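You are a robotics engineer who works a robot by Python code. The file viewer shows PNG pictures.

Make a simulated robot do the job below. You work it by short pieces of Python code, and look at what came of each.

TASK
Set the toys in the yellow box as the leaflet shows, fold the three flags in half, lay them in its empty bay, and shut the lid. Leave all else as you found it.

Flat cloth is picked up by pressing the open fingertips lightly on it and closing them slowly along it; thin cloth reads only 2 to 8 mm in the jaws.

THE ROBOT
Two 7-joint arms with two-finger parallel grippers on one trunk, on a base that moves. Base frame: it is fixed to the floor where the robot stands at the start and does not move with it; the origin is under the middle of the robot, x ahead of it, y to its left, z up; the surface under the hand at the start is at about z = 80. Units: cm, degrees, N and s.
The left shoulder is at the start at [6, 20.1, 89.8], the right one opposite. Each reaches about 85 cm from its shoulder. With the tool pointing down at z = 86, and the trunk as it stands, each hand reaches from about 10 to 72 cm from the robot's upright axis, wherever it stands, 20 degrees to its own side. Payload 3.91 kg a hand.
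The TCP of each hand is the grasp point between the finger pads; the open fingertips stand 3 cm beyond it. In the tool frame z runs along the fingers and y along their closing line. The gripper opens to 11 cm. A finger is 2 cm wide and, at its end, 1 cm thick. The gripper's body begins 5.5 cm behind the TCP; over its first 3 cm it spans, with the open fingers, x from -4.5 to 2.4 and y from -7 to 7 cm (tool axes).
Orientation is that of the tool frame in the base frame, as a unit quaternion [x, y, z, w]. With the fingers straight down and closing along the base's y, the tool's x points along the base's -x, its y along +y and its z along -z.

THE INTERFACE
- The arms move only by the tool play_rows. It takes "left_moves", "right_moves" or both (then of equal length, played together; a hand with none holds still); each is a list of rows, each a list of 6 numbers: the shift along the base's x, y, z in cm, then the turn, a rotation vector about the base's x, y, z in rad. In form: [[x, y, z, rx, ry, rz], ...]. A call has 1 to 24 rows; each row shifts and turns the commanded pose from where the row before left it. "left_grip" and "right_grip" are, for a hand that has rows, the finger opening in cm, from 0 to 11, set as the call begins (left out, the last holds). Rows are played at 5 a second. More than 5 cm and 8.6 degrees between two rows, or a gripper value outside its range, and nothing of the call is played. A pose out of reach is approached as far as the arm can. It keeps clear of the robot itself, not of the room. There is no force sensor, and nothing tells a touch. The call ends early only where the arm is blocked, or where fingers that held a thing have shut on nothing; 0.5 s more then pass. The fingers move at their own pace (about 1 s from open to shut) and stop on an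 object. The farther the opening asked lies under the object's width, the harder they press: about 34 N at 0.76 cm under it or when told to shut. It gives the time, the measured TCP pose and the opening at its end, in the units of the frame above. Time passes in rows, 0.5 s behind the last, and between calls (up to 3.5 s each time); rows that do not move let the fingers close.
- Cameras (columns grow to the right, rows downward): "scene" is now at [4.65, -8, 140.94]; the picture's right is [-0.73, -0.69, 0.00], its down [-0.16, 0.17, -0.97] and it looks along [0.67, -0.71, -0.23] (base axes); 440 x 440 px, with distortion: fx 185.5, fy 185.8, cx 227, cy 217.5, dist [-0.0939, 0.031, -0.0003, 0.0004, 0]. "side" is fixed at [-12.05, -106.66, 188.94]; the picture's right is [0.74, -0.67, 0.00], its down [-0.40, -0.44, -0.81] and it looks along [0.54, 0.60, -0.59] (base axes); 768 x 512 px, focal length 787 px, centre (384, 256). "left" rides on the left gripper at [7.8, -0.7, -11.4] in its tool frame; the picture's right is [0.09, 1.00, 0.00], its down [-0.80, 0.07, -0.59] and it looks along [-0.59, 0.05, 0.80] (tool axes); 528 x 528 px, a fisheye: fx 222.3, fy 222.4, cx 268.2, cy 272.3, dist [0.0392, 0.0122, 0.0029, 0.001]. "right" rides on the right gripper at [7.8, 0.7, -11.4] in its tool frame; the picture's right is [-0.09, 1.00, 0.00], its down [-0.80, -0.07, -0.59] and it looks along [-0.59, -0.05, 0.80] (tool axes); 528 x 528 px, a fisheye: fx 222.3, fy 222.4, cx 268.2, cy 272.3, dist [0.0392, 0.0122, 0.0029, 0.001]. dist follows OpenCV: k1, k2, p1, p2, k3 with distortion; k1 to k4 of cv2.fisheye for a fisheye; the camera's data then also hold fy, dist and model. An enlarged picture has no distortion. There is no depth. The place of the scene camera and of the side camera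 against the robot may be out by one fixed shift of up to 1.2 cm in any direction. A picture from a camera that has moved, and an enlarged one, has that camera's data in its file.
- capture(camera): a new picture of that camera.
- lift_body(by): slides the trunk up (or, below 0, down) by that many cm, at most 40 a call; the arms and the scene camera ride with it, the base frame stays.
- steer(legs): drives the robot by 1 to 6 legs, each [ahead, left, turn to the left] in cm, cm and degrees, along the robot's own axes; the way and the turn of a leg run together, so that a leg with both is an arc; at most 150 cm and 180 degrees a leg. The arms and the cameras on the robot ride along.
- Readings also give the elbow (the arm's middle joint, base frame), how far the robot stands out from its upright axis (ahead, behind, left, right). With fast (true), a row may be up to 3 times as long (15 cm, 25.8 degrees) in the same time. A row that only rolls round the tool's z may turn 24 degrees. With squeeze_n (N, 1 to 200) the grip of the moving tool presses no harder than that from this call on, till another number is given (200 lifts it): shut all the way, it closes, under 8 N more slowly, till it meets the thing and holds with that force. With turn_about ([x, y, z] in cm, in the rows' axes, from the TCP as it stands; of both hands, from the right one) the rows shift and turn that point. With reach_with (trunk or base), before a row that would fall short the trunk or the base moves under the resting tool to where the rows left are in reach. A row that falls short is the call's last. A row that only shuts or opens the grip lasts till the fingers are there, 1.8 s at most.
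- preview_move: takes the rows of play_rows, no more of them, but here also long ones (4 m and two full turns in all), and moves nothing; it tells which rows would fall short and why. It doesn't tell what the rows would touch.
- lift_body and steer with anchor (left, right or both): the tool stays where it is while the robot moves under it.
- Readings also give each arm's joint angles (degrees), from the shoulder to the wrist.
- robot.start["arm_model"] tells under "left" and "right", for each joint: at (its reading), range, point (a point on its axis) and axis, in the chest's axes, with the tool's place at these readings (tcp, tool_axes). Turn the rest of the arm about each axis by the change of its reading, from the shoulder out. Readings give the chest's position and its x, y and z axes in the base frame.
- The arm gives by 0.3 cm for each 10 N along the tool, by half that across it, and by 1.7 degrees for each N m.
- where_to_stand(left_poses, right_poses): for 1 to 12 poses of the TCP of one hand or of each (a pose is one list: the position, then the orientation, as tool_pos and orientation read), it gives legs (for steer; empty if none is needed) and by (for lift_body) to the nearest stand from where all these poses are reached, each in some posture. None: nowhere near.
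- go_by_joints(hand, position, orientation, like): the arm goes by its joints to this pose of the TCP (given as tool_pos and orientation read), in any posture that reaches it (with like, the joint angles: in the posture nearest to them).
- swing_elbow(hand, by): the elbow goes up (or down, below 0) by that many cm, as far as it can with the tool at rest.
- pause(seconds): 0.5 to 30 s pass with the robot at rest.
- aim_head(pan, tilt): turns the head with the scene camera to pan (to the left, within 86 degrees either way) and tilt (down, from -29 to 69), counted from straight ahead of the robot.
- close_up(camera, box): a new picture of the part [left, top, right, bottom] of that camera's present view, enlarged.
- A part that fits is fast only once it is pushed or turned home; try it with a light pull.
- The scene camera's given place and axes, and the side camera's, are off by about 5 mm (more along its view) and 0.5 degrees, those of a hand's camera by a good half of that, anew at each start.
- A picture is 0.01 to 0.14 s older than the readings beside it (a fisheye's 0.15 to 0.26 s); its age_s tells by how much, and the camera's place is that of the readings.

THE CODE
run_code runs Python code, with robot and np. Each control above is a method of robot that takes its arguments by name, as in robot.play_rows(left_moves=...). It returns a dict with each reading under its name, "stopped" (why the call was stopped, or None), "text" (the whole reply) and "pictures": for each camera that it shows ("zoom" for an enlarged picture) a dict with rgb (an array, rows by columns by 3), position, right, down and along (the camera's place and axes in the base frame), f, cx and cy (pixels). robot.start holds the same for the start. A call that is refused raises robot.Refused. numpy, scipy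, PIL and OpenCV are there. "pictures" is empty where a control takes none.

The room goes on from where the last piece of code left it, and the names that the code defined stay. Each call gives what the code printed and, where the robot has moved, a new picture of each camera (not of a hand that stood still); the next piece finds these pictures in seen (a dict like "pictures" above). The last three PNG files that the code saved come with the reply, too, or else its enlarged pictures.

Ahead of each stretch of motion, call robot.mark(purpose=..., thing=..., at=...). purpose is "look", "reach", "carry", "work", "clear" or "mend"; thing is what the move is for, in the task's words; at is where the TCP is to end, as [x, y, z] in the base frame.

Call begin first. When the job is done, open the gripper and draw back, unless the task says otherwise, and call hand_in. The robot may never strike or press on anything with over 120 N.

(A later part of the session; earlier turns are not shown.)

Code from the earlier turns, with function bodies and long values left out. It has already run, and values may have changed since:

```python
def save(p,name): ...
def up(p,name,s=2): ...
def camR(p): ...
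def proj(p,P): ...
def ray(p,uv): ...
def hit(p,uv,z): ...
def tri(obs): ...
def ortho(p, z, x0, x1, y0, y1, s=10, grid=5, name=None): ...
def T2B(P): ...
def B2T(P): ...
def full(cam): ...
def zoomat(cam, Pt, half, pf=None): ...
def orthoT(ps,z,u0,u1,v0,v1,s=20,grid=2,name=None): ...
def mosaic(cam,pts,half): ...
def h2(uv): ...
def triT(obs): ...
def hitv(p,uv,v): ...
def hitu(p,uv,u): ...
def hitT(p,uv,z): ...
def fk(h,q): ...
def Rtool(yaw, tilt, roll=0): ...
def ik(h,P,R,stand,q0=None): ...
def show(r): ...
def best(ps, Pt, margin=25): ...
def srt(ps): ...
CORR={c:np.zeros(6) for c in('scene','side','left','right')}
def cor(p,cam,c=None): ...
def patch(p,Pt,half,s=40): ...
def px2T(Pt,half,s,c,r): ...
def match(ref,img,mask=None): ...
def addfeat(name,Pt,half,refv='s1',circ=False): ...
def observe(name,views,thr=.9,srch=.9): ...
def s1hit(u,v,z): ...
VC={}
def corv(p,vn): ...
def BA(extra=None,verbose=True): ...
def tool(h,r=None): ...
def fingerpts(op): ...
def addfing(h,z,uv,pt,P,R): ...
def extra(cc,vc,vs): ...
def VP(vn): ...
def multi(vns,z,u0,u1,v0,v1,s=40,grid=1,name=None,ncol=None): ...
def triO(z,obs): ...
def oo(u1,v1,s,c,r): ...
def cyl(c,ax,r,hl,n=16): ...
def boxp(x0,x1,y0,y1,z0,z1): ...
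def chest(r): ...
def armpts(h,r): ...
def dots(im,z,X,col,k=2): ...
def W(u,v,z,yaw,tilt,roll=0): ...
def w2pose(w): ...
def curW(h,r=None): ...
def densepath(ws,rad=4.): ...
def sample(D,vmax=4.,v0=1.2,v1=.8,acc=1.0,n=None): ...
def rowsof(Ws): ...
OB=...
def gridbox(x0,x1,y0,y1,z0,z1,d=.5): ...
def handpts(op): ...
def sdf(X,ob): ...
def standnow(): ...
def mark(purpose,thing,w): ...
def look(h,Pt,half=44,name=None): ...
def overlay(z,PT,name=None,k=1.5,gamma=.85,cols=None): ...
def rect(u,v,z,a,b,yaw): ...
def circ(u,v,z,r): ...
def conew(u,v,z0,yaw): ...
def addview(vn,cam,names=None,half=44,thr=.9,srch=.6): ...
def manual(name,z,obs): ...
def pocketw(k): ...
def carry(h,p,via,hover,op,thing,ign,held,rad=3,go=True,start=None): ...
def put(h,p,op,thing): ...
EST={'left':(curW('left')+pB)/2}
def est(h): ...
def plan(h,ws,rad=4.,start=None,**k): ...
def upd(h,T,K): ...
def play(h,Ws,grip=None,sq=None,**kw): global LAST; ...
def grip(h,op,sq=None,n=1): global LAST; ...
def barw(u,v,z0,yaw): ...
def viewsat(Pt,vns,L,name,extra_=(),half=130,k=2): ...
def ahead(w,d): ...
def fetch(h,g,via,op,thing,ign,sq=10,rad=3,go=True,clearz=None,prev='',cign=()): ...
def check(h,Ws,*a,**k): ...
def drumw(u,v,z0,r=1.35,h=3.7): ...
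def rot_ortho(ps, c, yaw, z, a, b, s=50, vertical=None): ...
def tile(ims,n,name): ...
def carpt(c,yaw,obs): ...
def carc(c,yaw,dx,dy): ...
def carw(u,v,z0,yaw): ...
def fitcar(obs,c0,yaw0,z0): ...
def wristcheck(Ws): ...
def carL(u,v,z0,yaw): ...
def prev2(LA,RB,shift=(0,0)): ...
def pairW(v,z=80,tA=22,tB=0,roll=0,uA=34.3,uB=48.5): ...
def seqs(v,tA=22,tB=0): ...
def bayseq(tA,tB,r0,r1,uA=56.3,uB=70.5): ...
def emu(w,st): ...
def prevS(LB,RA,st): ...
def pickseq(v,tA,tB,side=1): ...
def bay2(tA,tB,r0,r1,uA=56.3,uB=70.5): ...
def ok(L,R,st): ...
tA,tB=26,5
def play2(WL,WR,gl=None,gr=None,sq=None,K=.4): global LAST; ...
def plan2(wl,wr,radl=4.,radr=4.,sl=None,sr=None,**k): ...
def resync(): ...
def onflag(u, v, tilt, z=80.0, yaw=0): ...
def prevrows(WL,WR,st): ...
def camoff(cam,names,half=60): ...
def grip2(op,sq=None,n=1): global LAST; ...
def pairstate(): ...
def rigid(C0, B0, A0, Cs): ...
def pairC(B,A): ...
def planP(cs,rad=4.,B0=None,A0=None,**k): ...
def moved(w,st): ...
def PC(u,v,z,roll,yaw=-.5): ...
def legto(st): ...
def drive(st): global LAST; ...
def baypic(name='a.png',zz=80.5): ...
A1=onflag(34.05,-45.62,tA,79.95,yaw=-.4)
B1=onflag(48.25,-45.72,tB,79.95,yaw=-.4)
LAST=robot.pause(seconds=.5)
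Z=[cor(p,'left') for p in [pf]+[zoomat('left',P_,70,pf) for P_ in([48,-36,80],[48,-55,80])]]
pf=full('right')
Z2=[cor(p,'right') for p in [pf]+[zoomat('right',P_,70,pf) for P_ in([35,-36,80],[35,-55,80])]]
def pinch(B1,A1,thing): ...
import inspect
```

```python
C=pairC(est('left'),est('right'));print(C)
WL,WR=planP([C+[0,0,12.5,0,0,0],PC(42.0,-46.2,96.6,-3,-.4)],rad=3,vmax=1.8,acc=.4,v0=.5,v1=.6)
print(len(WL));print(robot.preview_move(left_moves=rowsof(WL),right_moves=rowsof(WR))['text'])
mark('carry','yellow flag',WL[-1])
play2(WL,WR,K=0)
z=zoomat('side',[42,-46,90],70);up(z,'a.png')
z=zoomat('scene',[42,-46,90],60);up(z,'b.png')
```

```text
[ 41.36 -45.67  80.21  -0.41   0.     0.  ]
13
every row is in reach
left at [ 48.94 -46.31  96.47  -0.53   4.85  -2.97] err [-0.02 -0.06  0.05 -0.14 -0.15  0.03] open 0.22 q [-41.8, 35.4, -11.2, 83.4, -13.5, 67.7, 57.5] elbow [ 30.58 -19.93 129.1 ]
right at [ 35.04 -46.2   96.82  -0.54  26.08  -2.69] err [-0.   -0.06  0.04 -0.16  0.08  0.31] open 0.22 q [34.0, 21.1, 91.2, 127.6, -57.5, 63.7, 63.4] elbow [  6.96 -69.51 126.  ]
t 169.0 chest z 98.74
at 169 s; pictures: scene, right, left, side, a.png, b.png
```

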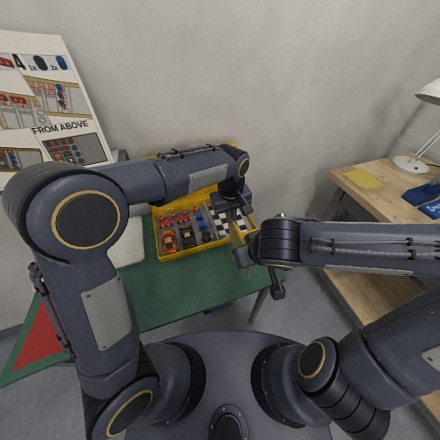

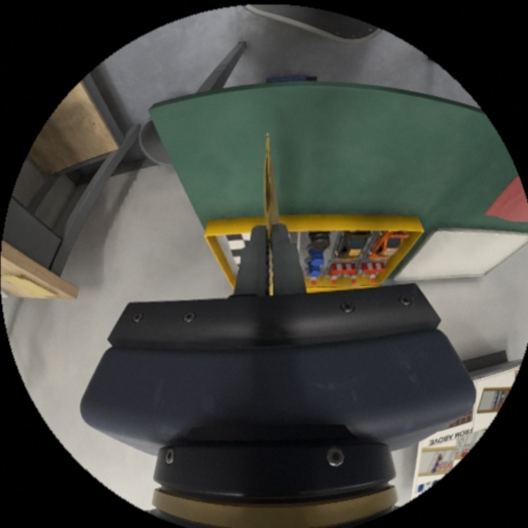

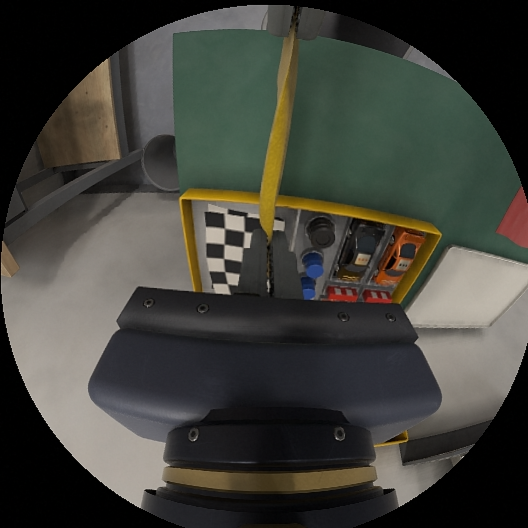

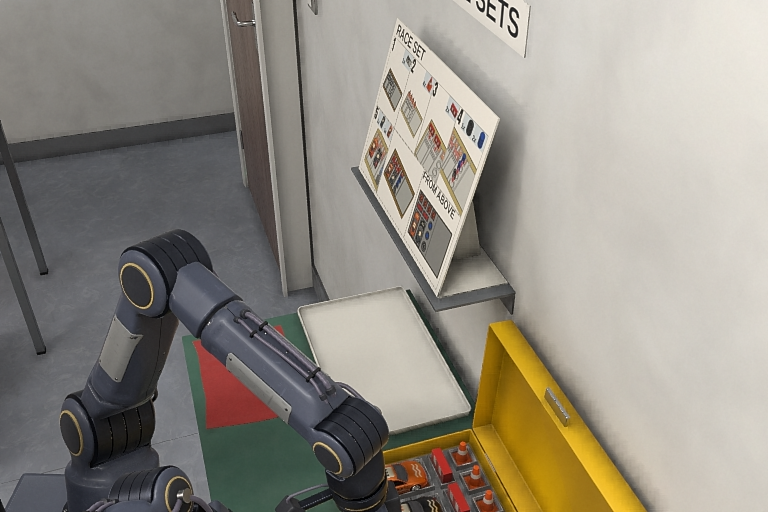

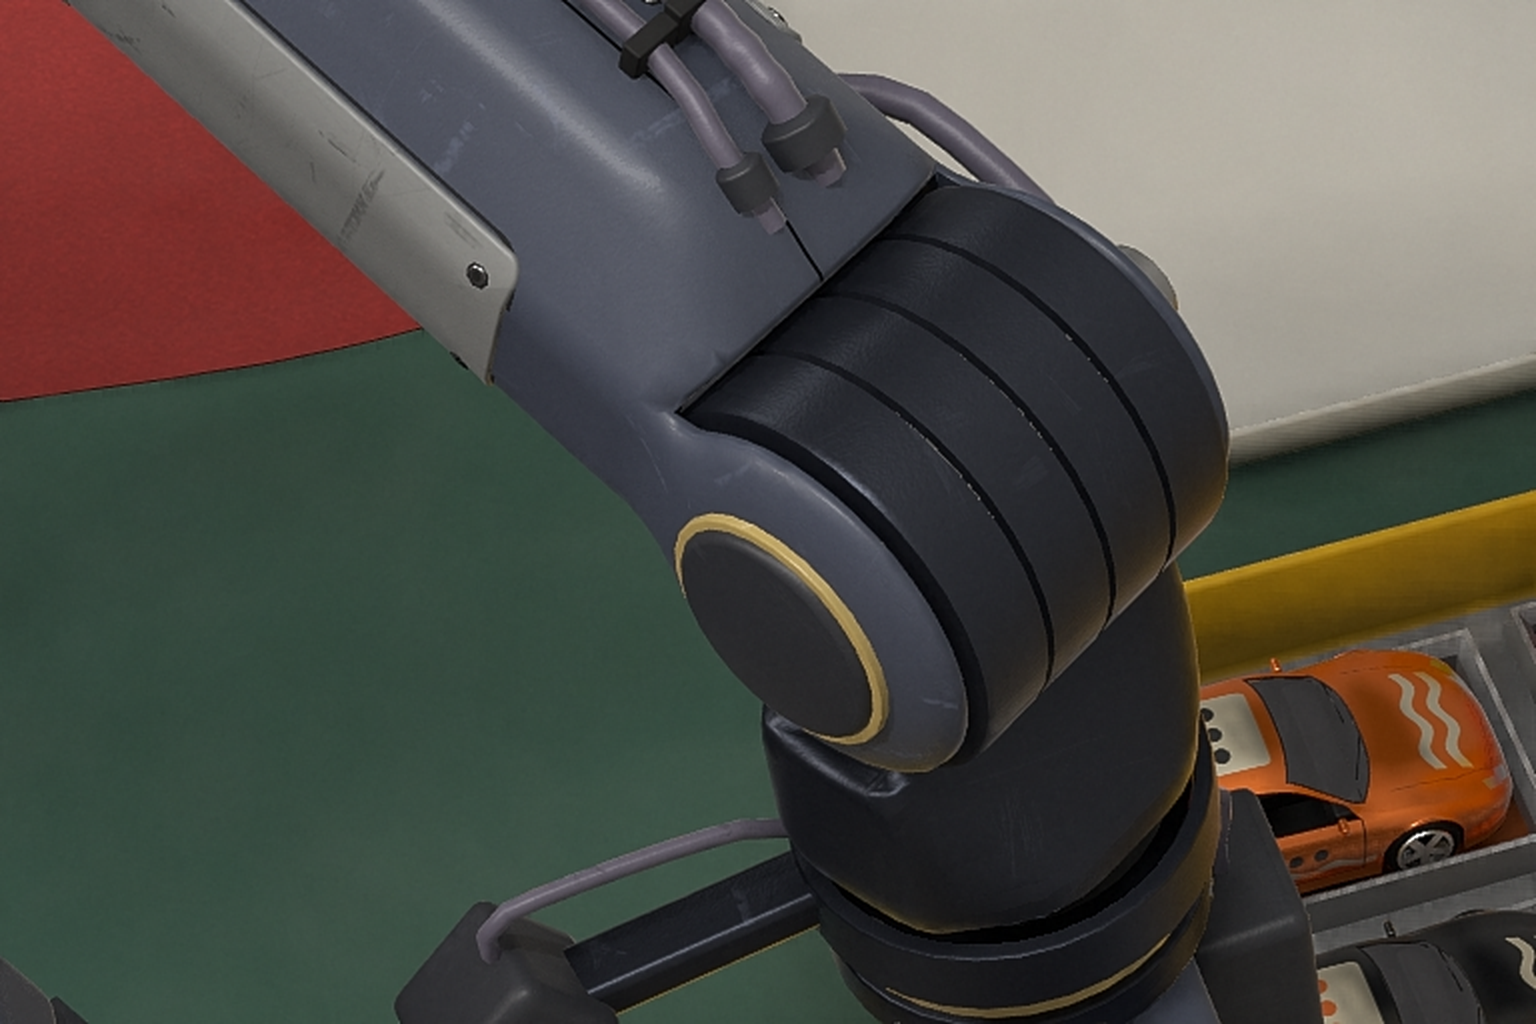

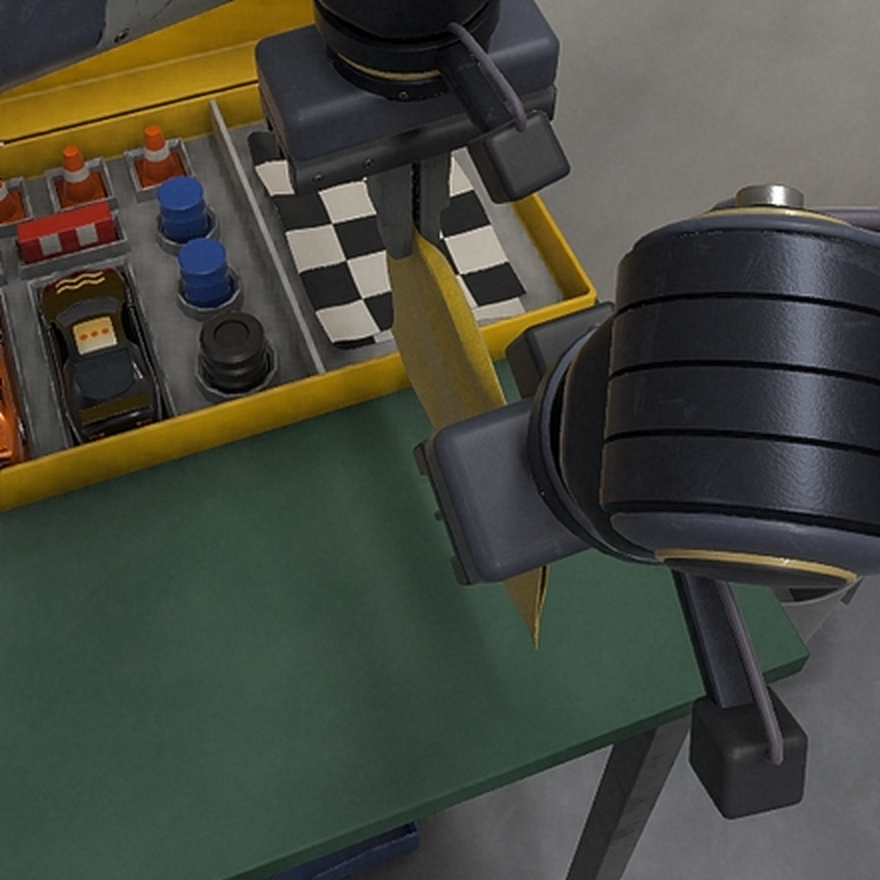

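```python
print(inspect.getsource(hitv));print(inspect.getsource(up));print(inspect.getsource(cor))
zc=cor(z,'scene',CORR['scene']+VC['s1'])
print(z['rgb'].shape)
for px in[(537,648),(421,404),(487,395)]:
    print(px,hitv(zc,px[0]/2,px[1]/2,-46.3))
WL,WR=planP([PC(48,-50.5,97.7,-10,-.5),PC(63.6,-56.3,97.2,-26),PC(63.6,-56.6,92.8,-28)],rad=[6,3],vmax=2.6,acc=.4,v0=.7,v1=.5)
print(len(WL));print(robot.preview_move(left_moves=rowsof(WL),right_moves=rowsof(WR))['text'])
check('left',WL,0.2);check('right',WR,0.2)
print(np.round((WL+WR)/2,1))
```

```text
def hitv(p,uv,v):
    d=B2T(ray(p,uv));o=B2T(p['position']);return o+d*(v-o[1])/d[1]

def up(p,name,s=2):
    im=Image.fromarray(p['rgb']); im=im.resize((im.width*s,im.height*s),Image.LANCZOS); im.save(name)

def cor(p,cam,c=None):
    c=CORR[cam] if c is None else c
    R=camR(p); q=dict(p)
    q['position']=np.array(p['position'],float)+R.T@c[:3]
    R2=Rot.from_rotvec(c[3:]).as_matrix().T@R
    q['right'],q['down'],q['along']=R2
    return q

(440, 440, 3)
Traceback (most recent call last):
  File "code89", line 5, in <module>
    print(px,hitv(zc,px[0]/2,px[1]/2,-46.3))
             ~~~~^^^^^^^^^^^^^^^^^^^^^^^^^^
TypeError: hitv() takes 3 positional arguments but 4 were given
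at 169 s; pictures: none, as the robot has not moved
```

```python
for px in[(537,648),(421,404),(487,395)]:
    print(px,hitv(zc,(px[0]/2,px[1]/2),-46.3))
WL,WR=planP([PC(48,-50.5,97.7,-10,-.5),PC(63.6,-56.3,97.2,-26),PC(63.6,-56.6,92.8,-28)],rad=[6,3],vmax=2.6,acc=.4,v0=.7,v1=.5)
print(len(WL));print(robot.preview_move(left_moves=rowsof(WL),right_moves=rowsof(WR))['text'])
check('left',WL,0.2);check('right',WR,0.2)
print(np.round((WL+WR)/2,1))
```

```text
(537, 648) [ 32.16 -46.3   87.13]
(421, 404) [ 45.86 -46.3   86.91]
(487, 395) [ 39.08 -46.3   97.12]
16
every row is in reach
rows 45 ik err 0.0 q [-17.  66.  -1.  32.   1.  67.  35.] {}
rows 45 ik err 0.0 q [  5.  50.  52.  93. -93.  79.  46.] {}
[[ 42.  -46.2  96.6  -0.4  15.5  -3. ]
 [ 42.7 -46.7  96.7  -0.4  15.5  -3.8]
 [ 43.7 -47.4  96.9  -0.4  15.5  -5. ]
 [ 45.  -48.3  97.1  -0.4  15.5  -6.5]
 [ 46.7 -49.3  97.3  -0.4  15.5  -8.4]
 [ 48.7 -50.4  97.5  -0.4  15.5 -10.6]
 [ 51.  -51.5  97.5  -0.4  15.5 -13. ]
 [ 53.3 -52.5  97.5  -0.4  15.5 -15.5]
 [ 55.7 -53.4  97.5  -0.4  15.5 -17.9]
 [ 58.  -54.2  97.4  -0.4  15.5 -20.3]
 [ 60.3 -55.1  97.3  -0.4  15.5 -22.6]
 [ 62.2 -55.8  97.   -0.4  15.5 -24.7]
 [ 63.3 -56.3  95.8  -0.4  15.5 -26.4]
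 [ 63.6 -56.5  94.4  -0.4  15.5 -27.2]
 [ 63.6 -56.6  93.4  -0.4  15.5 -27.7]
 [ 63.6 -56.6  92.8  -0.4  15.5 -28. ]]
at 169 s; pictures: scene, side
```

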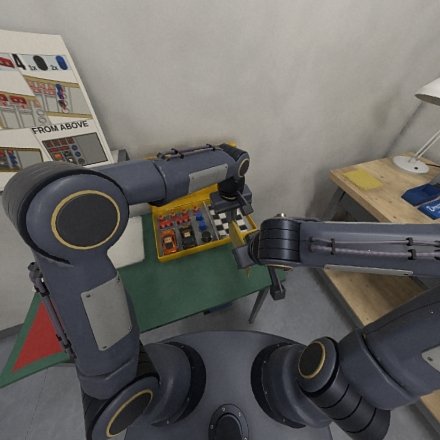

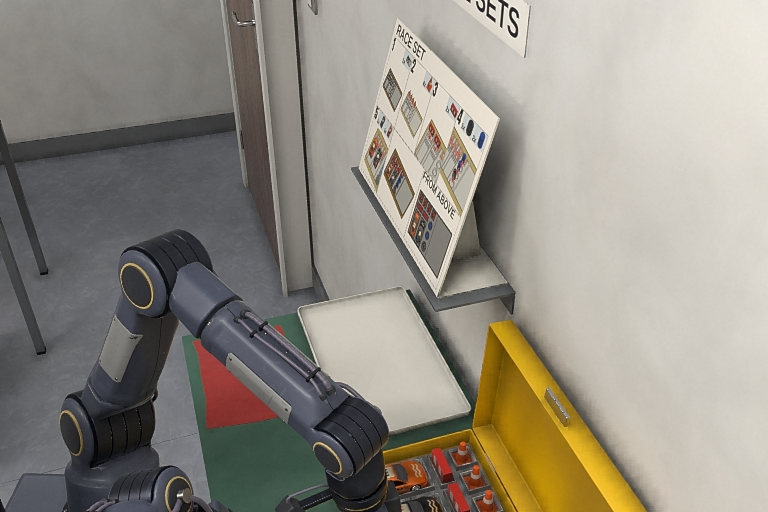

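```python
mark('carry','yellow flag',WL[-1])
play2(WL,WR,K=0)
z=zoomat('scene',[63,-54,86],45);up(z,'a.png')
zr,_=look('right',[58,-56,84],110);up(zr,'b.png')
zl,_=look('left',[64,-56,84],130);up(zl,'c.png')
```

```text
left at [ 70.57 -56.83  92.65  -0.43   5.03 -27.96] err [ 0.01 -0.09  0.01 -0.02  0.03  0.04] open 0.22 q [-17.0, 65.6, -1.1, 33.2, 1.5, 66.1, 35.3] elbow [ 44.2  -26.04 115.  ]
right at [ 56.67 -56.5   92.92  -0.38  25.86 -28.07] err [ 0.03 -0.04 -0.04  0.03 -0.14 -0.07] open 0.22 q [4.0, 49.7, 51.2, 93.2, -91.9, 78.9, 46.2] elbow [ 24.41 -67.55 118.7 ]
t 172.6 chest z 98.76
at 173 s; pictures: scene, right, left, side, a.png, b.png, c.png
```

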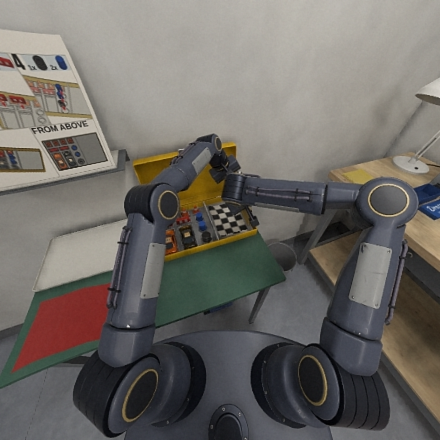

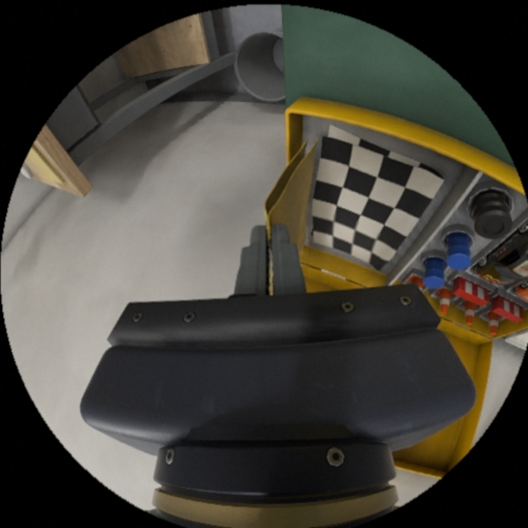

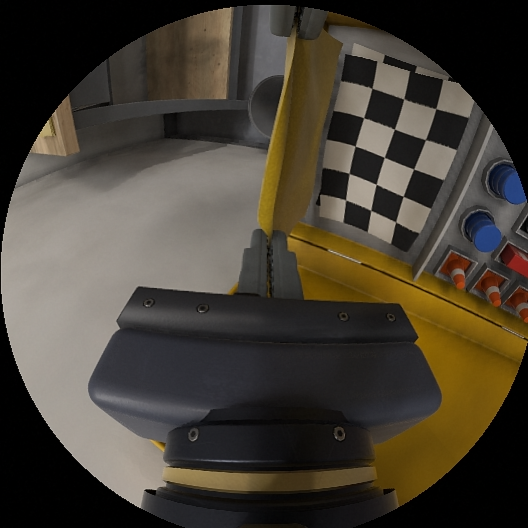

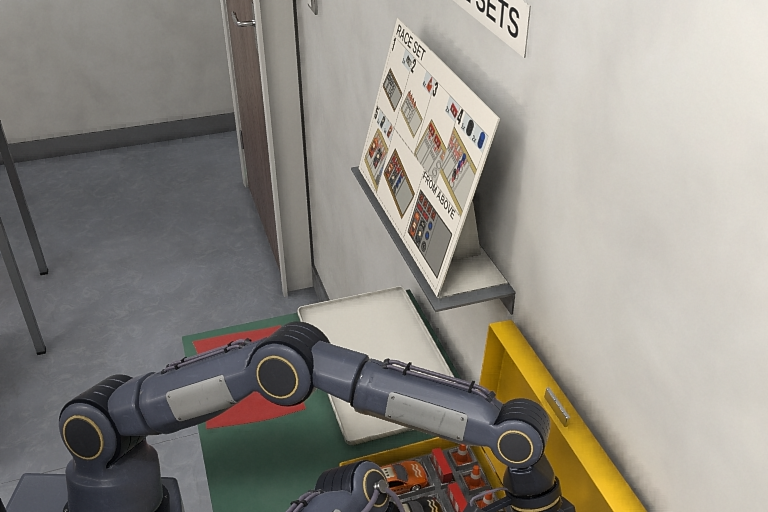

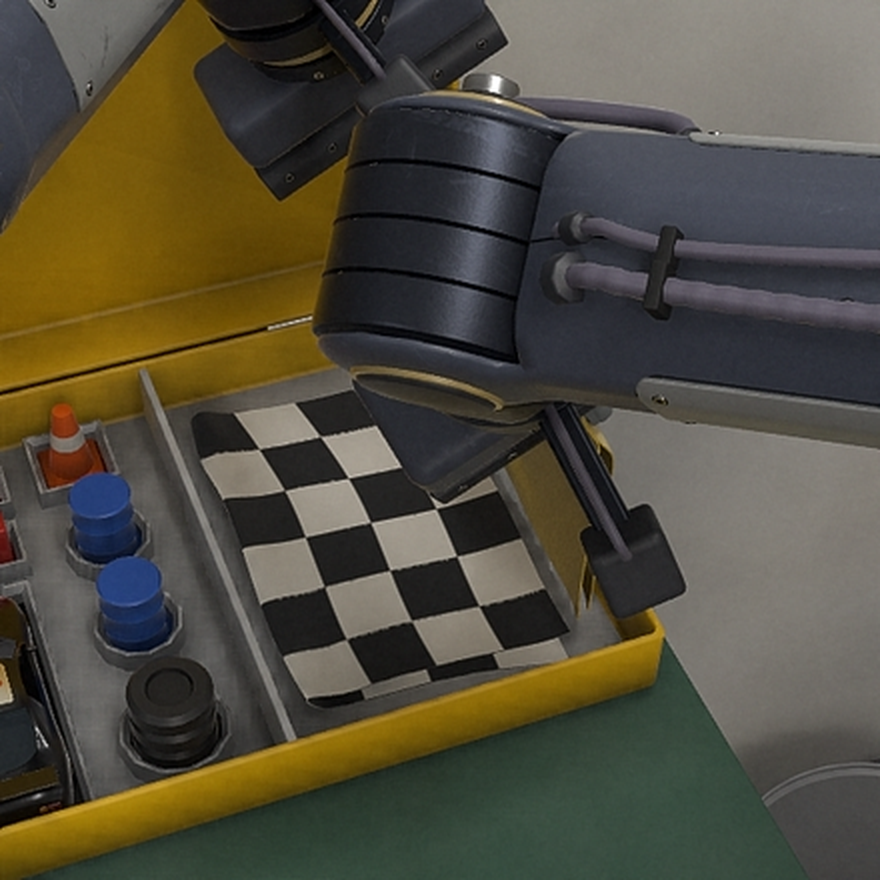

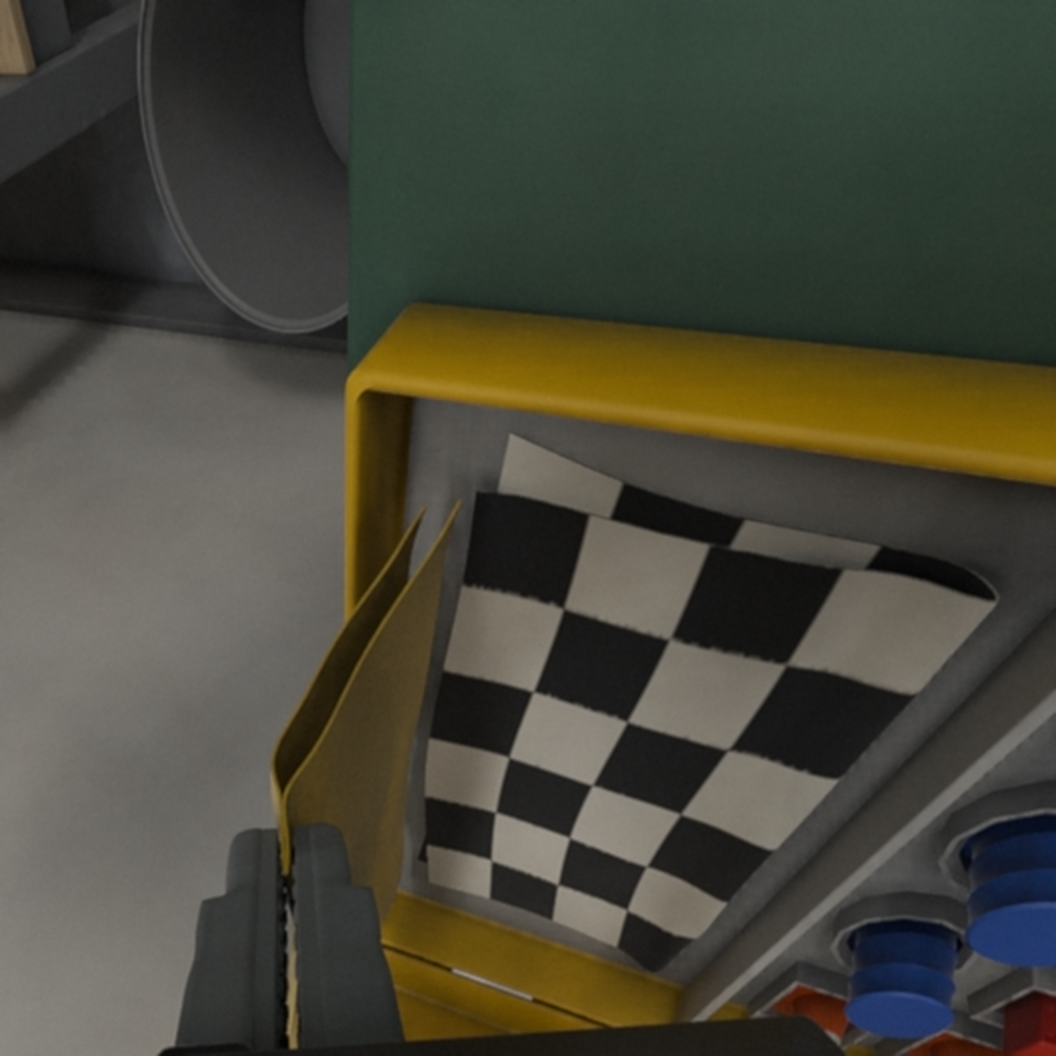

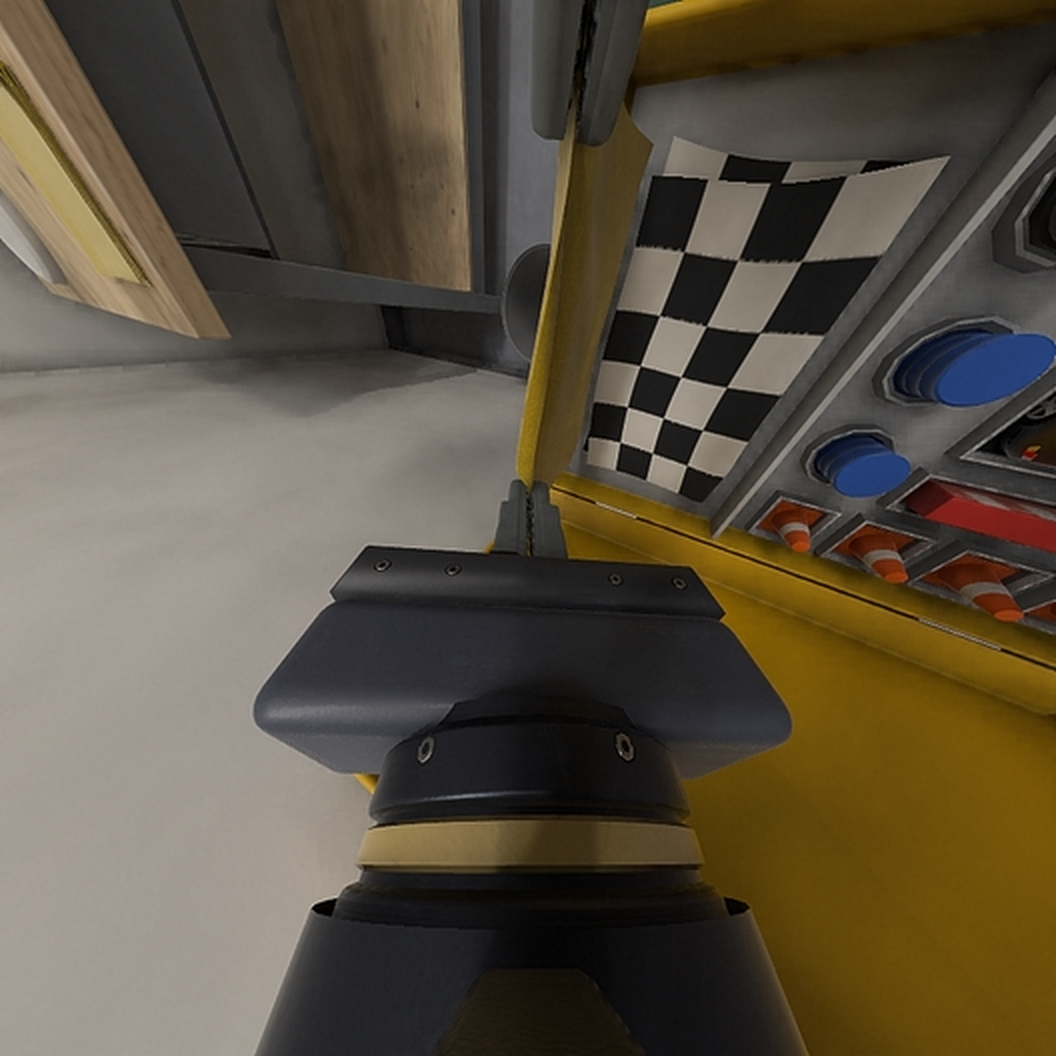

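```python
zs=cor(z,'scene',CORR['scene']+VC['s1'])
for a,b in[((460,502),(577,615)),((425,508),(588,610))]:
    print(triT([(zr,(a[0]/2,a[1]/2)),(zs,(b[0]/2,b[1]/2))]))
print(triT([(zr,(460/2,502/2)),(zl,(653/2,146/2))]))
```

```text
(array([ 53.53, -56.19,  83.65]), [0.11, 0.11])
(array([ 55.03, -57.66,  81.56]), [0.06, 0.06])
(array([ 54.35, -56.46,  82.33]), [0.0, 0.0])
at 173 s; pictures: none, as the robot has not moved
```

```python
WL,WR=planP([PC(63.6,-56.3,91.0,-28.5),PC(63.6,-51.7,86.9,-30),PC(63.6,-47.1,83.0,-30)],rad=[1,3],vmax=1.2,v0=.6,v1=.5)
print(len(WL));print(robot.preview_move(left_moves=rowsof(WL),right_moves=rowsof(WR))['text'])
check('left',WL,0.2);check('right',WR,0.2)
mark('work','yellow flag',WL[-1])
play2(WL,WR,K=0)
zr,_=look('right',[58,-52,81],120);up(zr,'b.png')
zl,_=look('left',[64,-52,81],140);up(zl,'c.png')
```

```text
14
every row is in reach
rows 39 ik err 0.0 q [-4. 58.  3. 62.  4. 45. 22.] {}
rows 39 ik err 0.0 q [  -8.   65.   44.   93. -101.   81.   63.] {}
left at [ 70.52 -47.2   82.91   0.08   5.09 -30.  ] err [-0.04 -0.04  0.07 -0.11  0.09  0.  ] open 0.22 q [-4.2, 57.1, 2.4, 62.5, 4.2, 44.7, 22.1] elbow [ 45.91 -18.12 116.7 ]
right at [ 56.64 -47.01  83.11   0.16  25.85 -30.06] err [ 0.    0.03 -0.05 -0.04 -0.15 -0.06] open 0.22 q [-8.1, 65.3, 44.3, 93.3, -101.0, 82.0, 63.4] elbow [ 31.75 -61.34 113.5 ]
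t 176.2 chest z 98.72
at 176 s; pictures: scene, right, left, side, b.png, c.png
```

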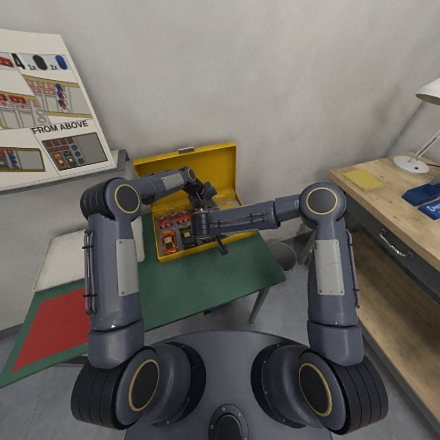

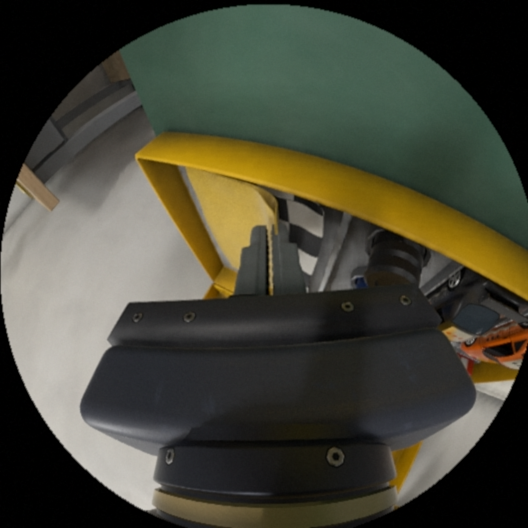

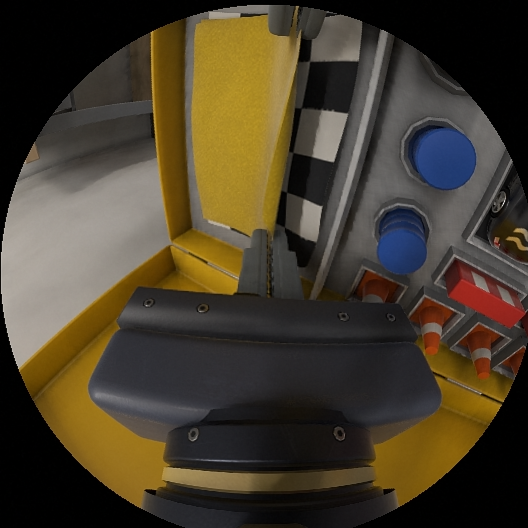

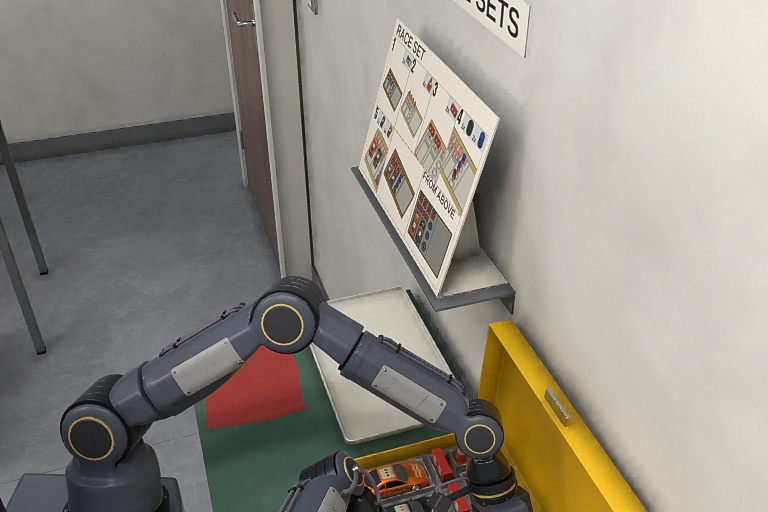

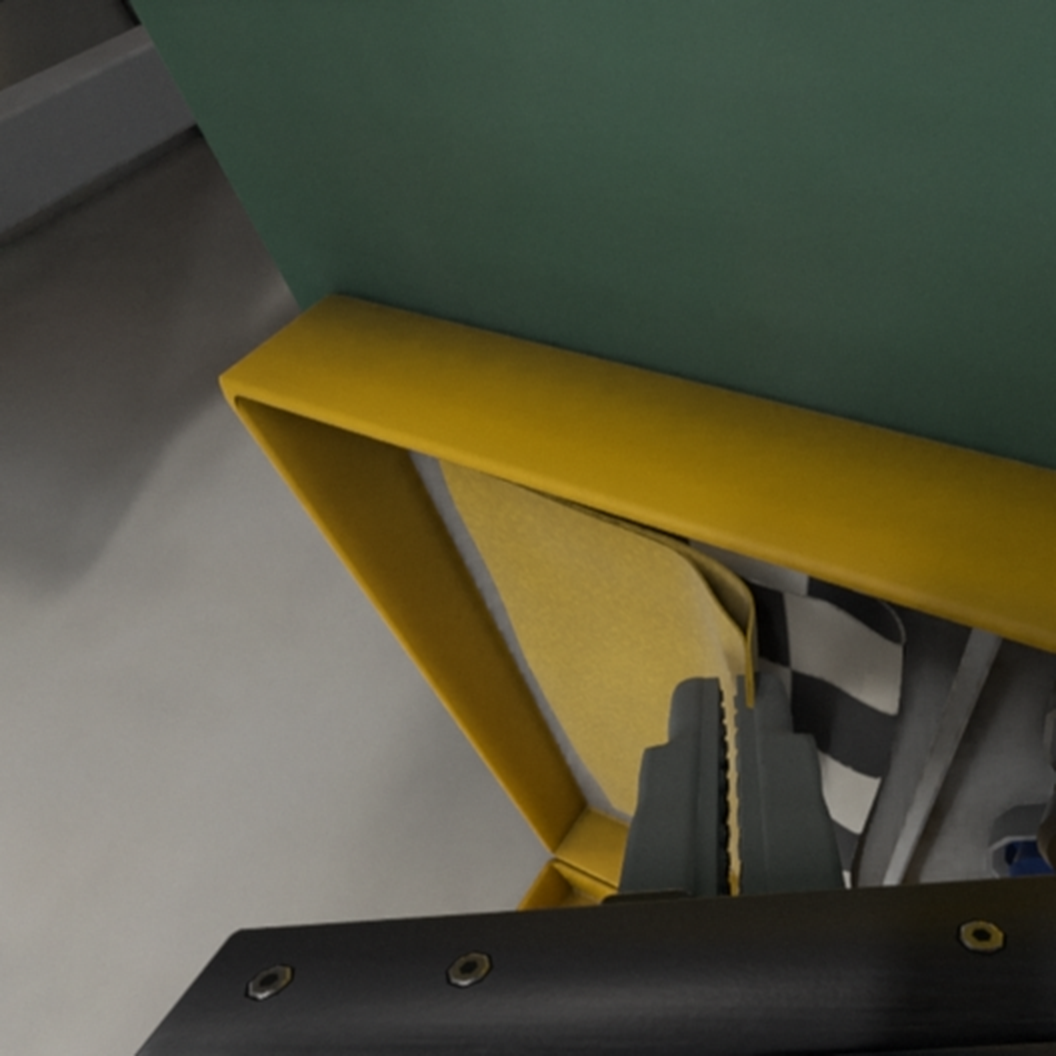

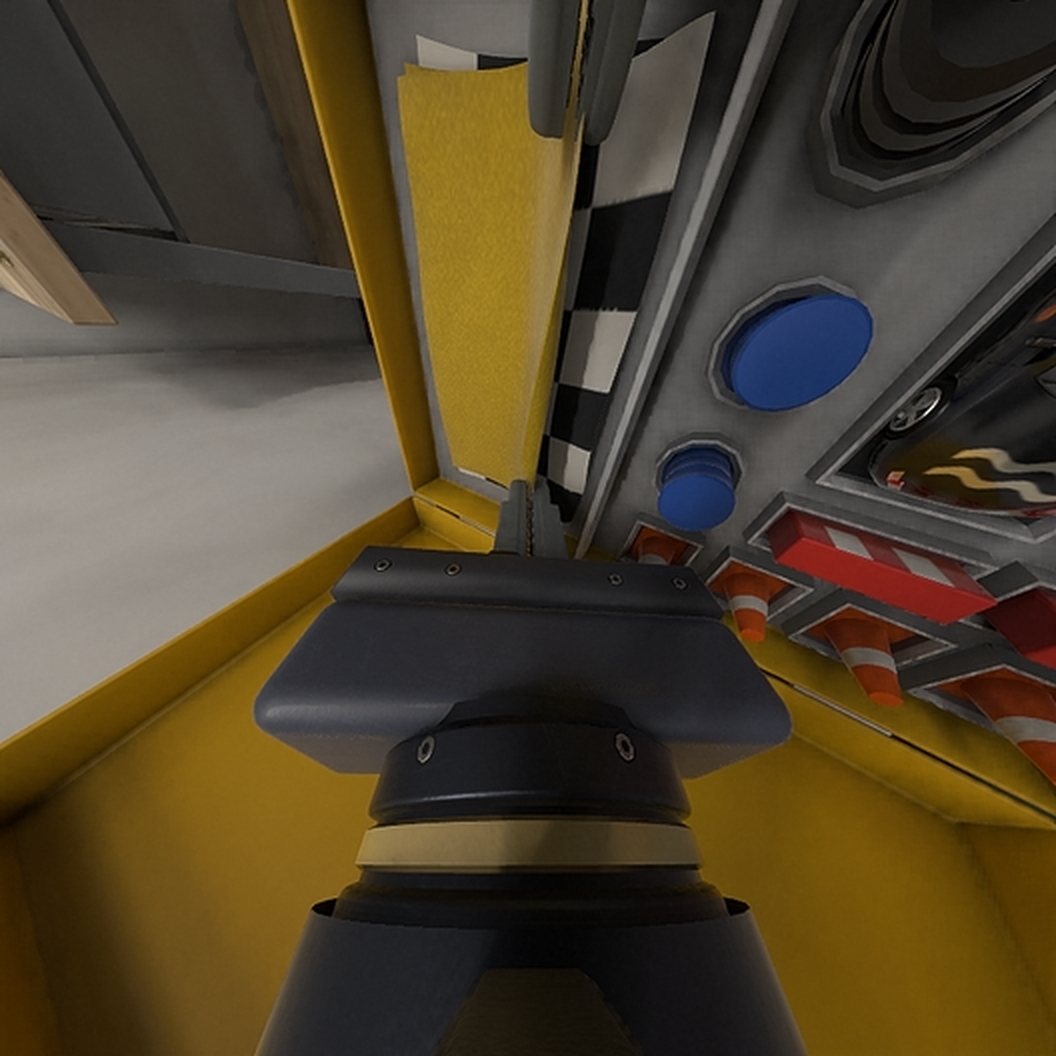

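```python
C=pairC(est('left'),est('right'))
WL,WR=planP([C+[0,1.9,3.2,0,0,0],C+[-1,2.3,7.5,0,0,12]],rad=2,vmax=1.8,v0=.6,v1=.8)
mark('clear','yellow flag',WL[-1])
grip2(2.0)
play2(WL,WR,K=0)
baypic()
zr,_=look('right',[60,-50,81],110);up(zr,'b.png')
```

```text
open 2.01 2.01 None dev [-0.03 -0.   -0.01  0.01  0.06 -0.01] [-0.02  0.07 -0.05 -0.04 -0.15 -0.06] t 177.2
left at [ 69.59 -44.79  90.47   0.3    4.98 -17.93] err [ 0.03  0.04  0.12  0.11 -0.02  0.07] open 2.01 q [-13.3, 51.9, -5.2, 56.7, -3.0, 61.5, 31.5] elbow [ 42.58 -19.99 120.6 ]
right at [ 55.67 -44.74  90.71   0.21  25.9  -18.16] err [ 0.03  0.03  0.05  0.01 -0.1  -0.16] open 2.01 q [-4.3, 57.1, 55.1, 93.0, -89.6, 80.5, 58.6] elbow [ 28.57 -63.8  116.9 ]
t 179.0 chest z 98.84
at 179 s; pictures: scene, right, left, side, a.png, b.png
```

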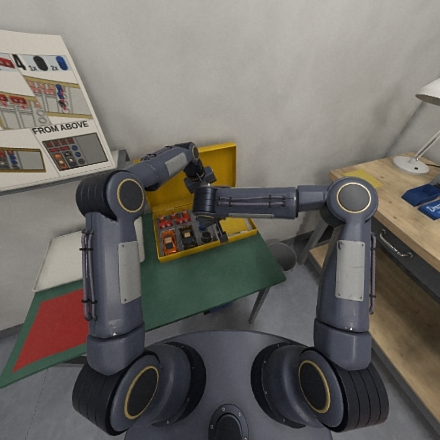

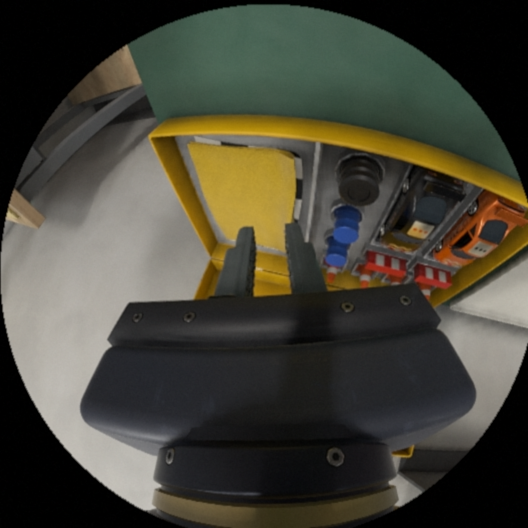

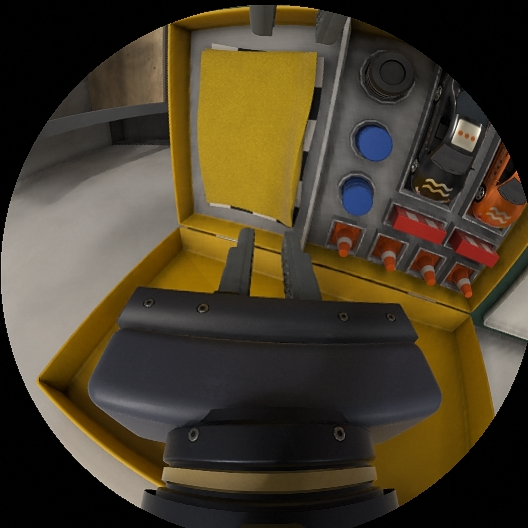

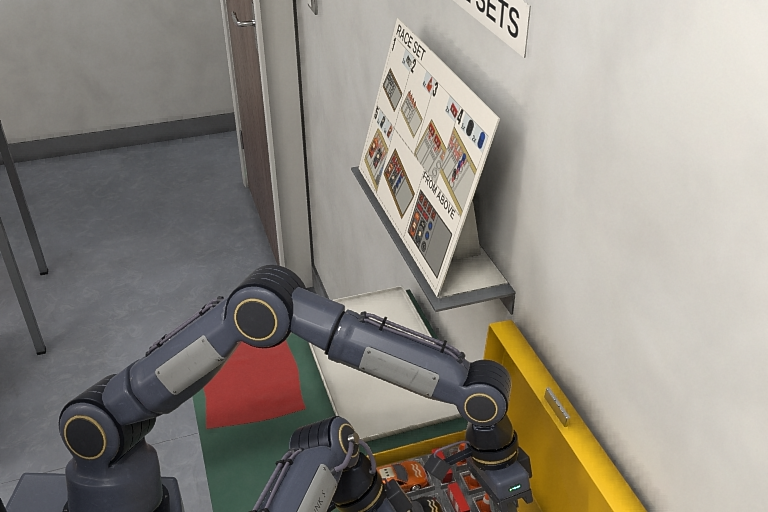

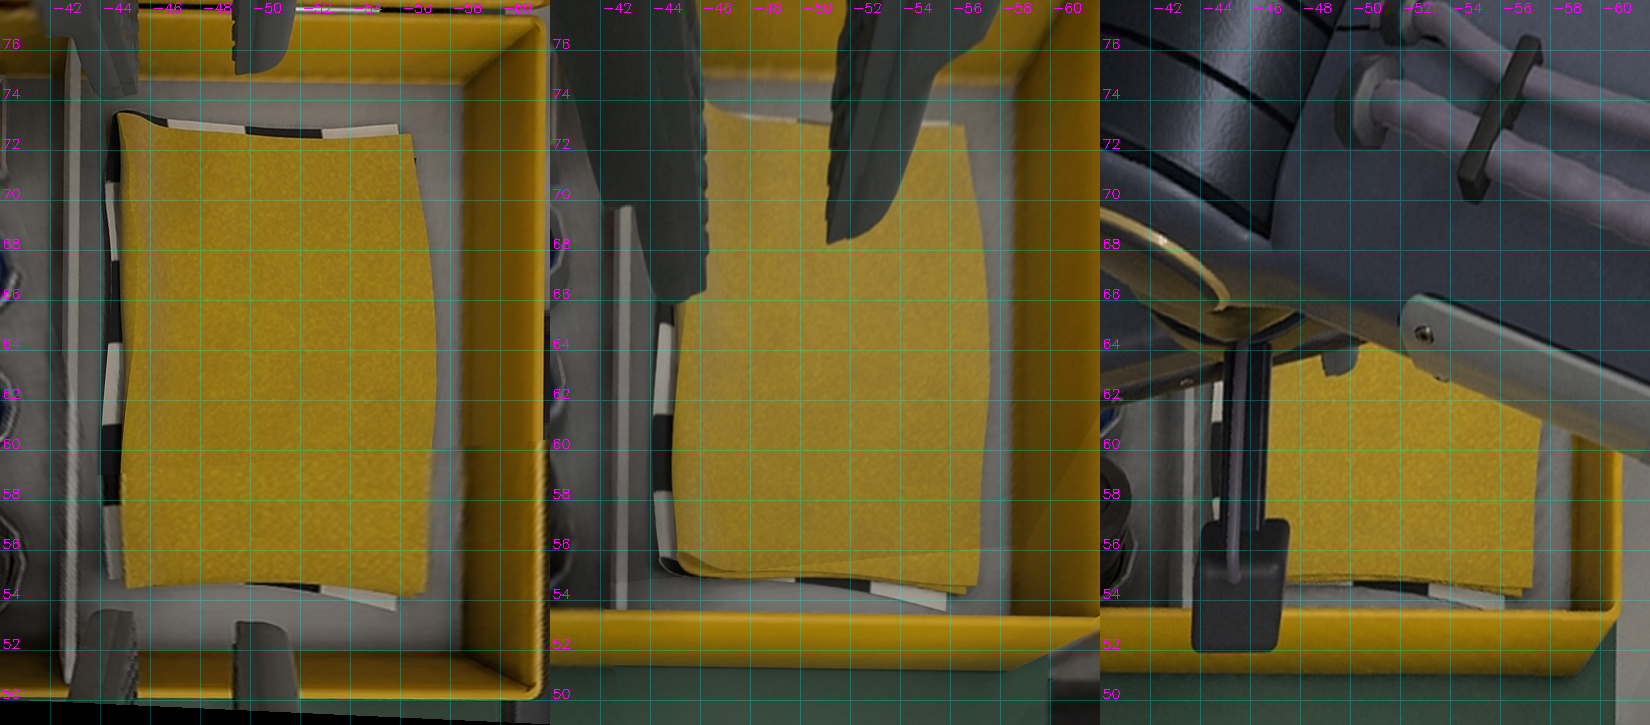

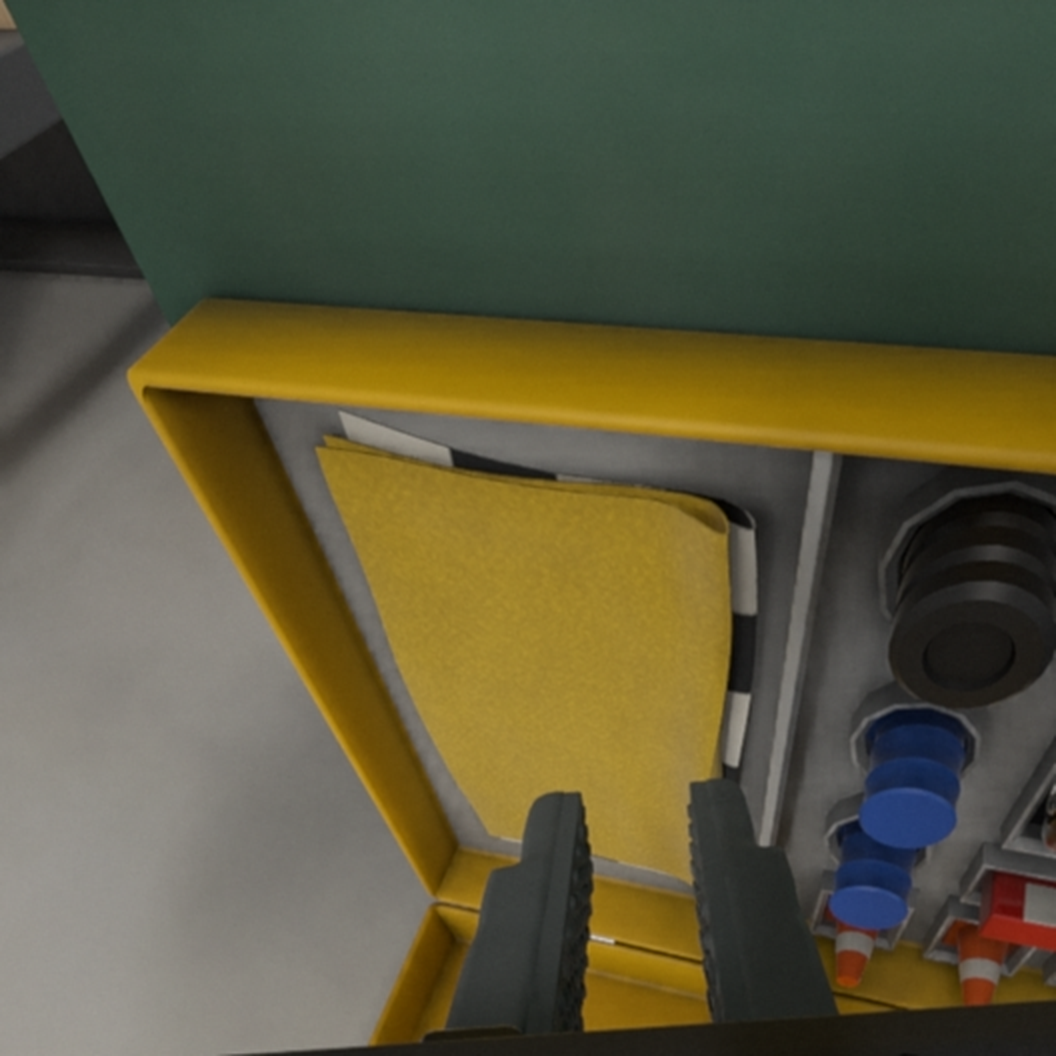

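```python
RA1=onflag(34.5,10.33,tA,79.95,yaw=-.4);RB1=onflag(48.7,10.23,tB,79.95,yaw=-.4)
def redseq(st):
    # from the present pose (emulated), retreat, hover, pinch, lift
    L=[RB1+[4,0,12,0,0,0],RB1+[0,0,8,0,0,0],RB1,RB1+[0,0,16.5,0,0,0]]
    R=[RA1+[4,0,12,0,0,0],RA1+[0,0,8,0,0,0],RA1,RA1+[0,0,16.5,0,0,0]]
    return prevS(L,R,st)
for st in[(3,-2,12,98.8),(3,0,5,98.8),(2,3,0,98.8),(3,-3,0,98.8),(3,-6,0,98.8),(2,6,0,98.8),(2,8,-8,98.8),(2,4,-8,98.8),(2,0,-8,98.8),(2,12,-20,98.8),(2,6,-20,98.8),(2,0,-20,98.8)]:
    print(st,redseq(st))
```

```text
(3, -2, 12, 98.8) every row is in reach
(3, 0, 5, 98.8) every row is in reach
(2, 3, 0, 98.8) every row is in reach
(3, -3, 0, 98.8) every row is in reach
(3, -6, 0, 98.8) every row is in reach
(2, 6, 0, 98.8) every row is in reach
(2, 8, -8, 98.8) every row is in reach
(2, 4, -8, 98.8) every row is in reach
(2, 0, -8, 98.8) every row is in reach
(2, 12, -20, 98.8) every row is in reach
(2, 6, -20, 98.8) every row is in reach
(2, 0, -20, 98.8) right : row 3, 4 (row 3: the arm would meet the other arm  8.2 cm and 0.0 degrees
at 179 s; pictures: scene, side
```

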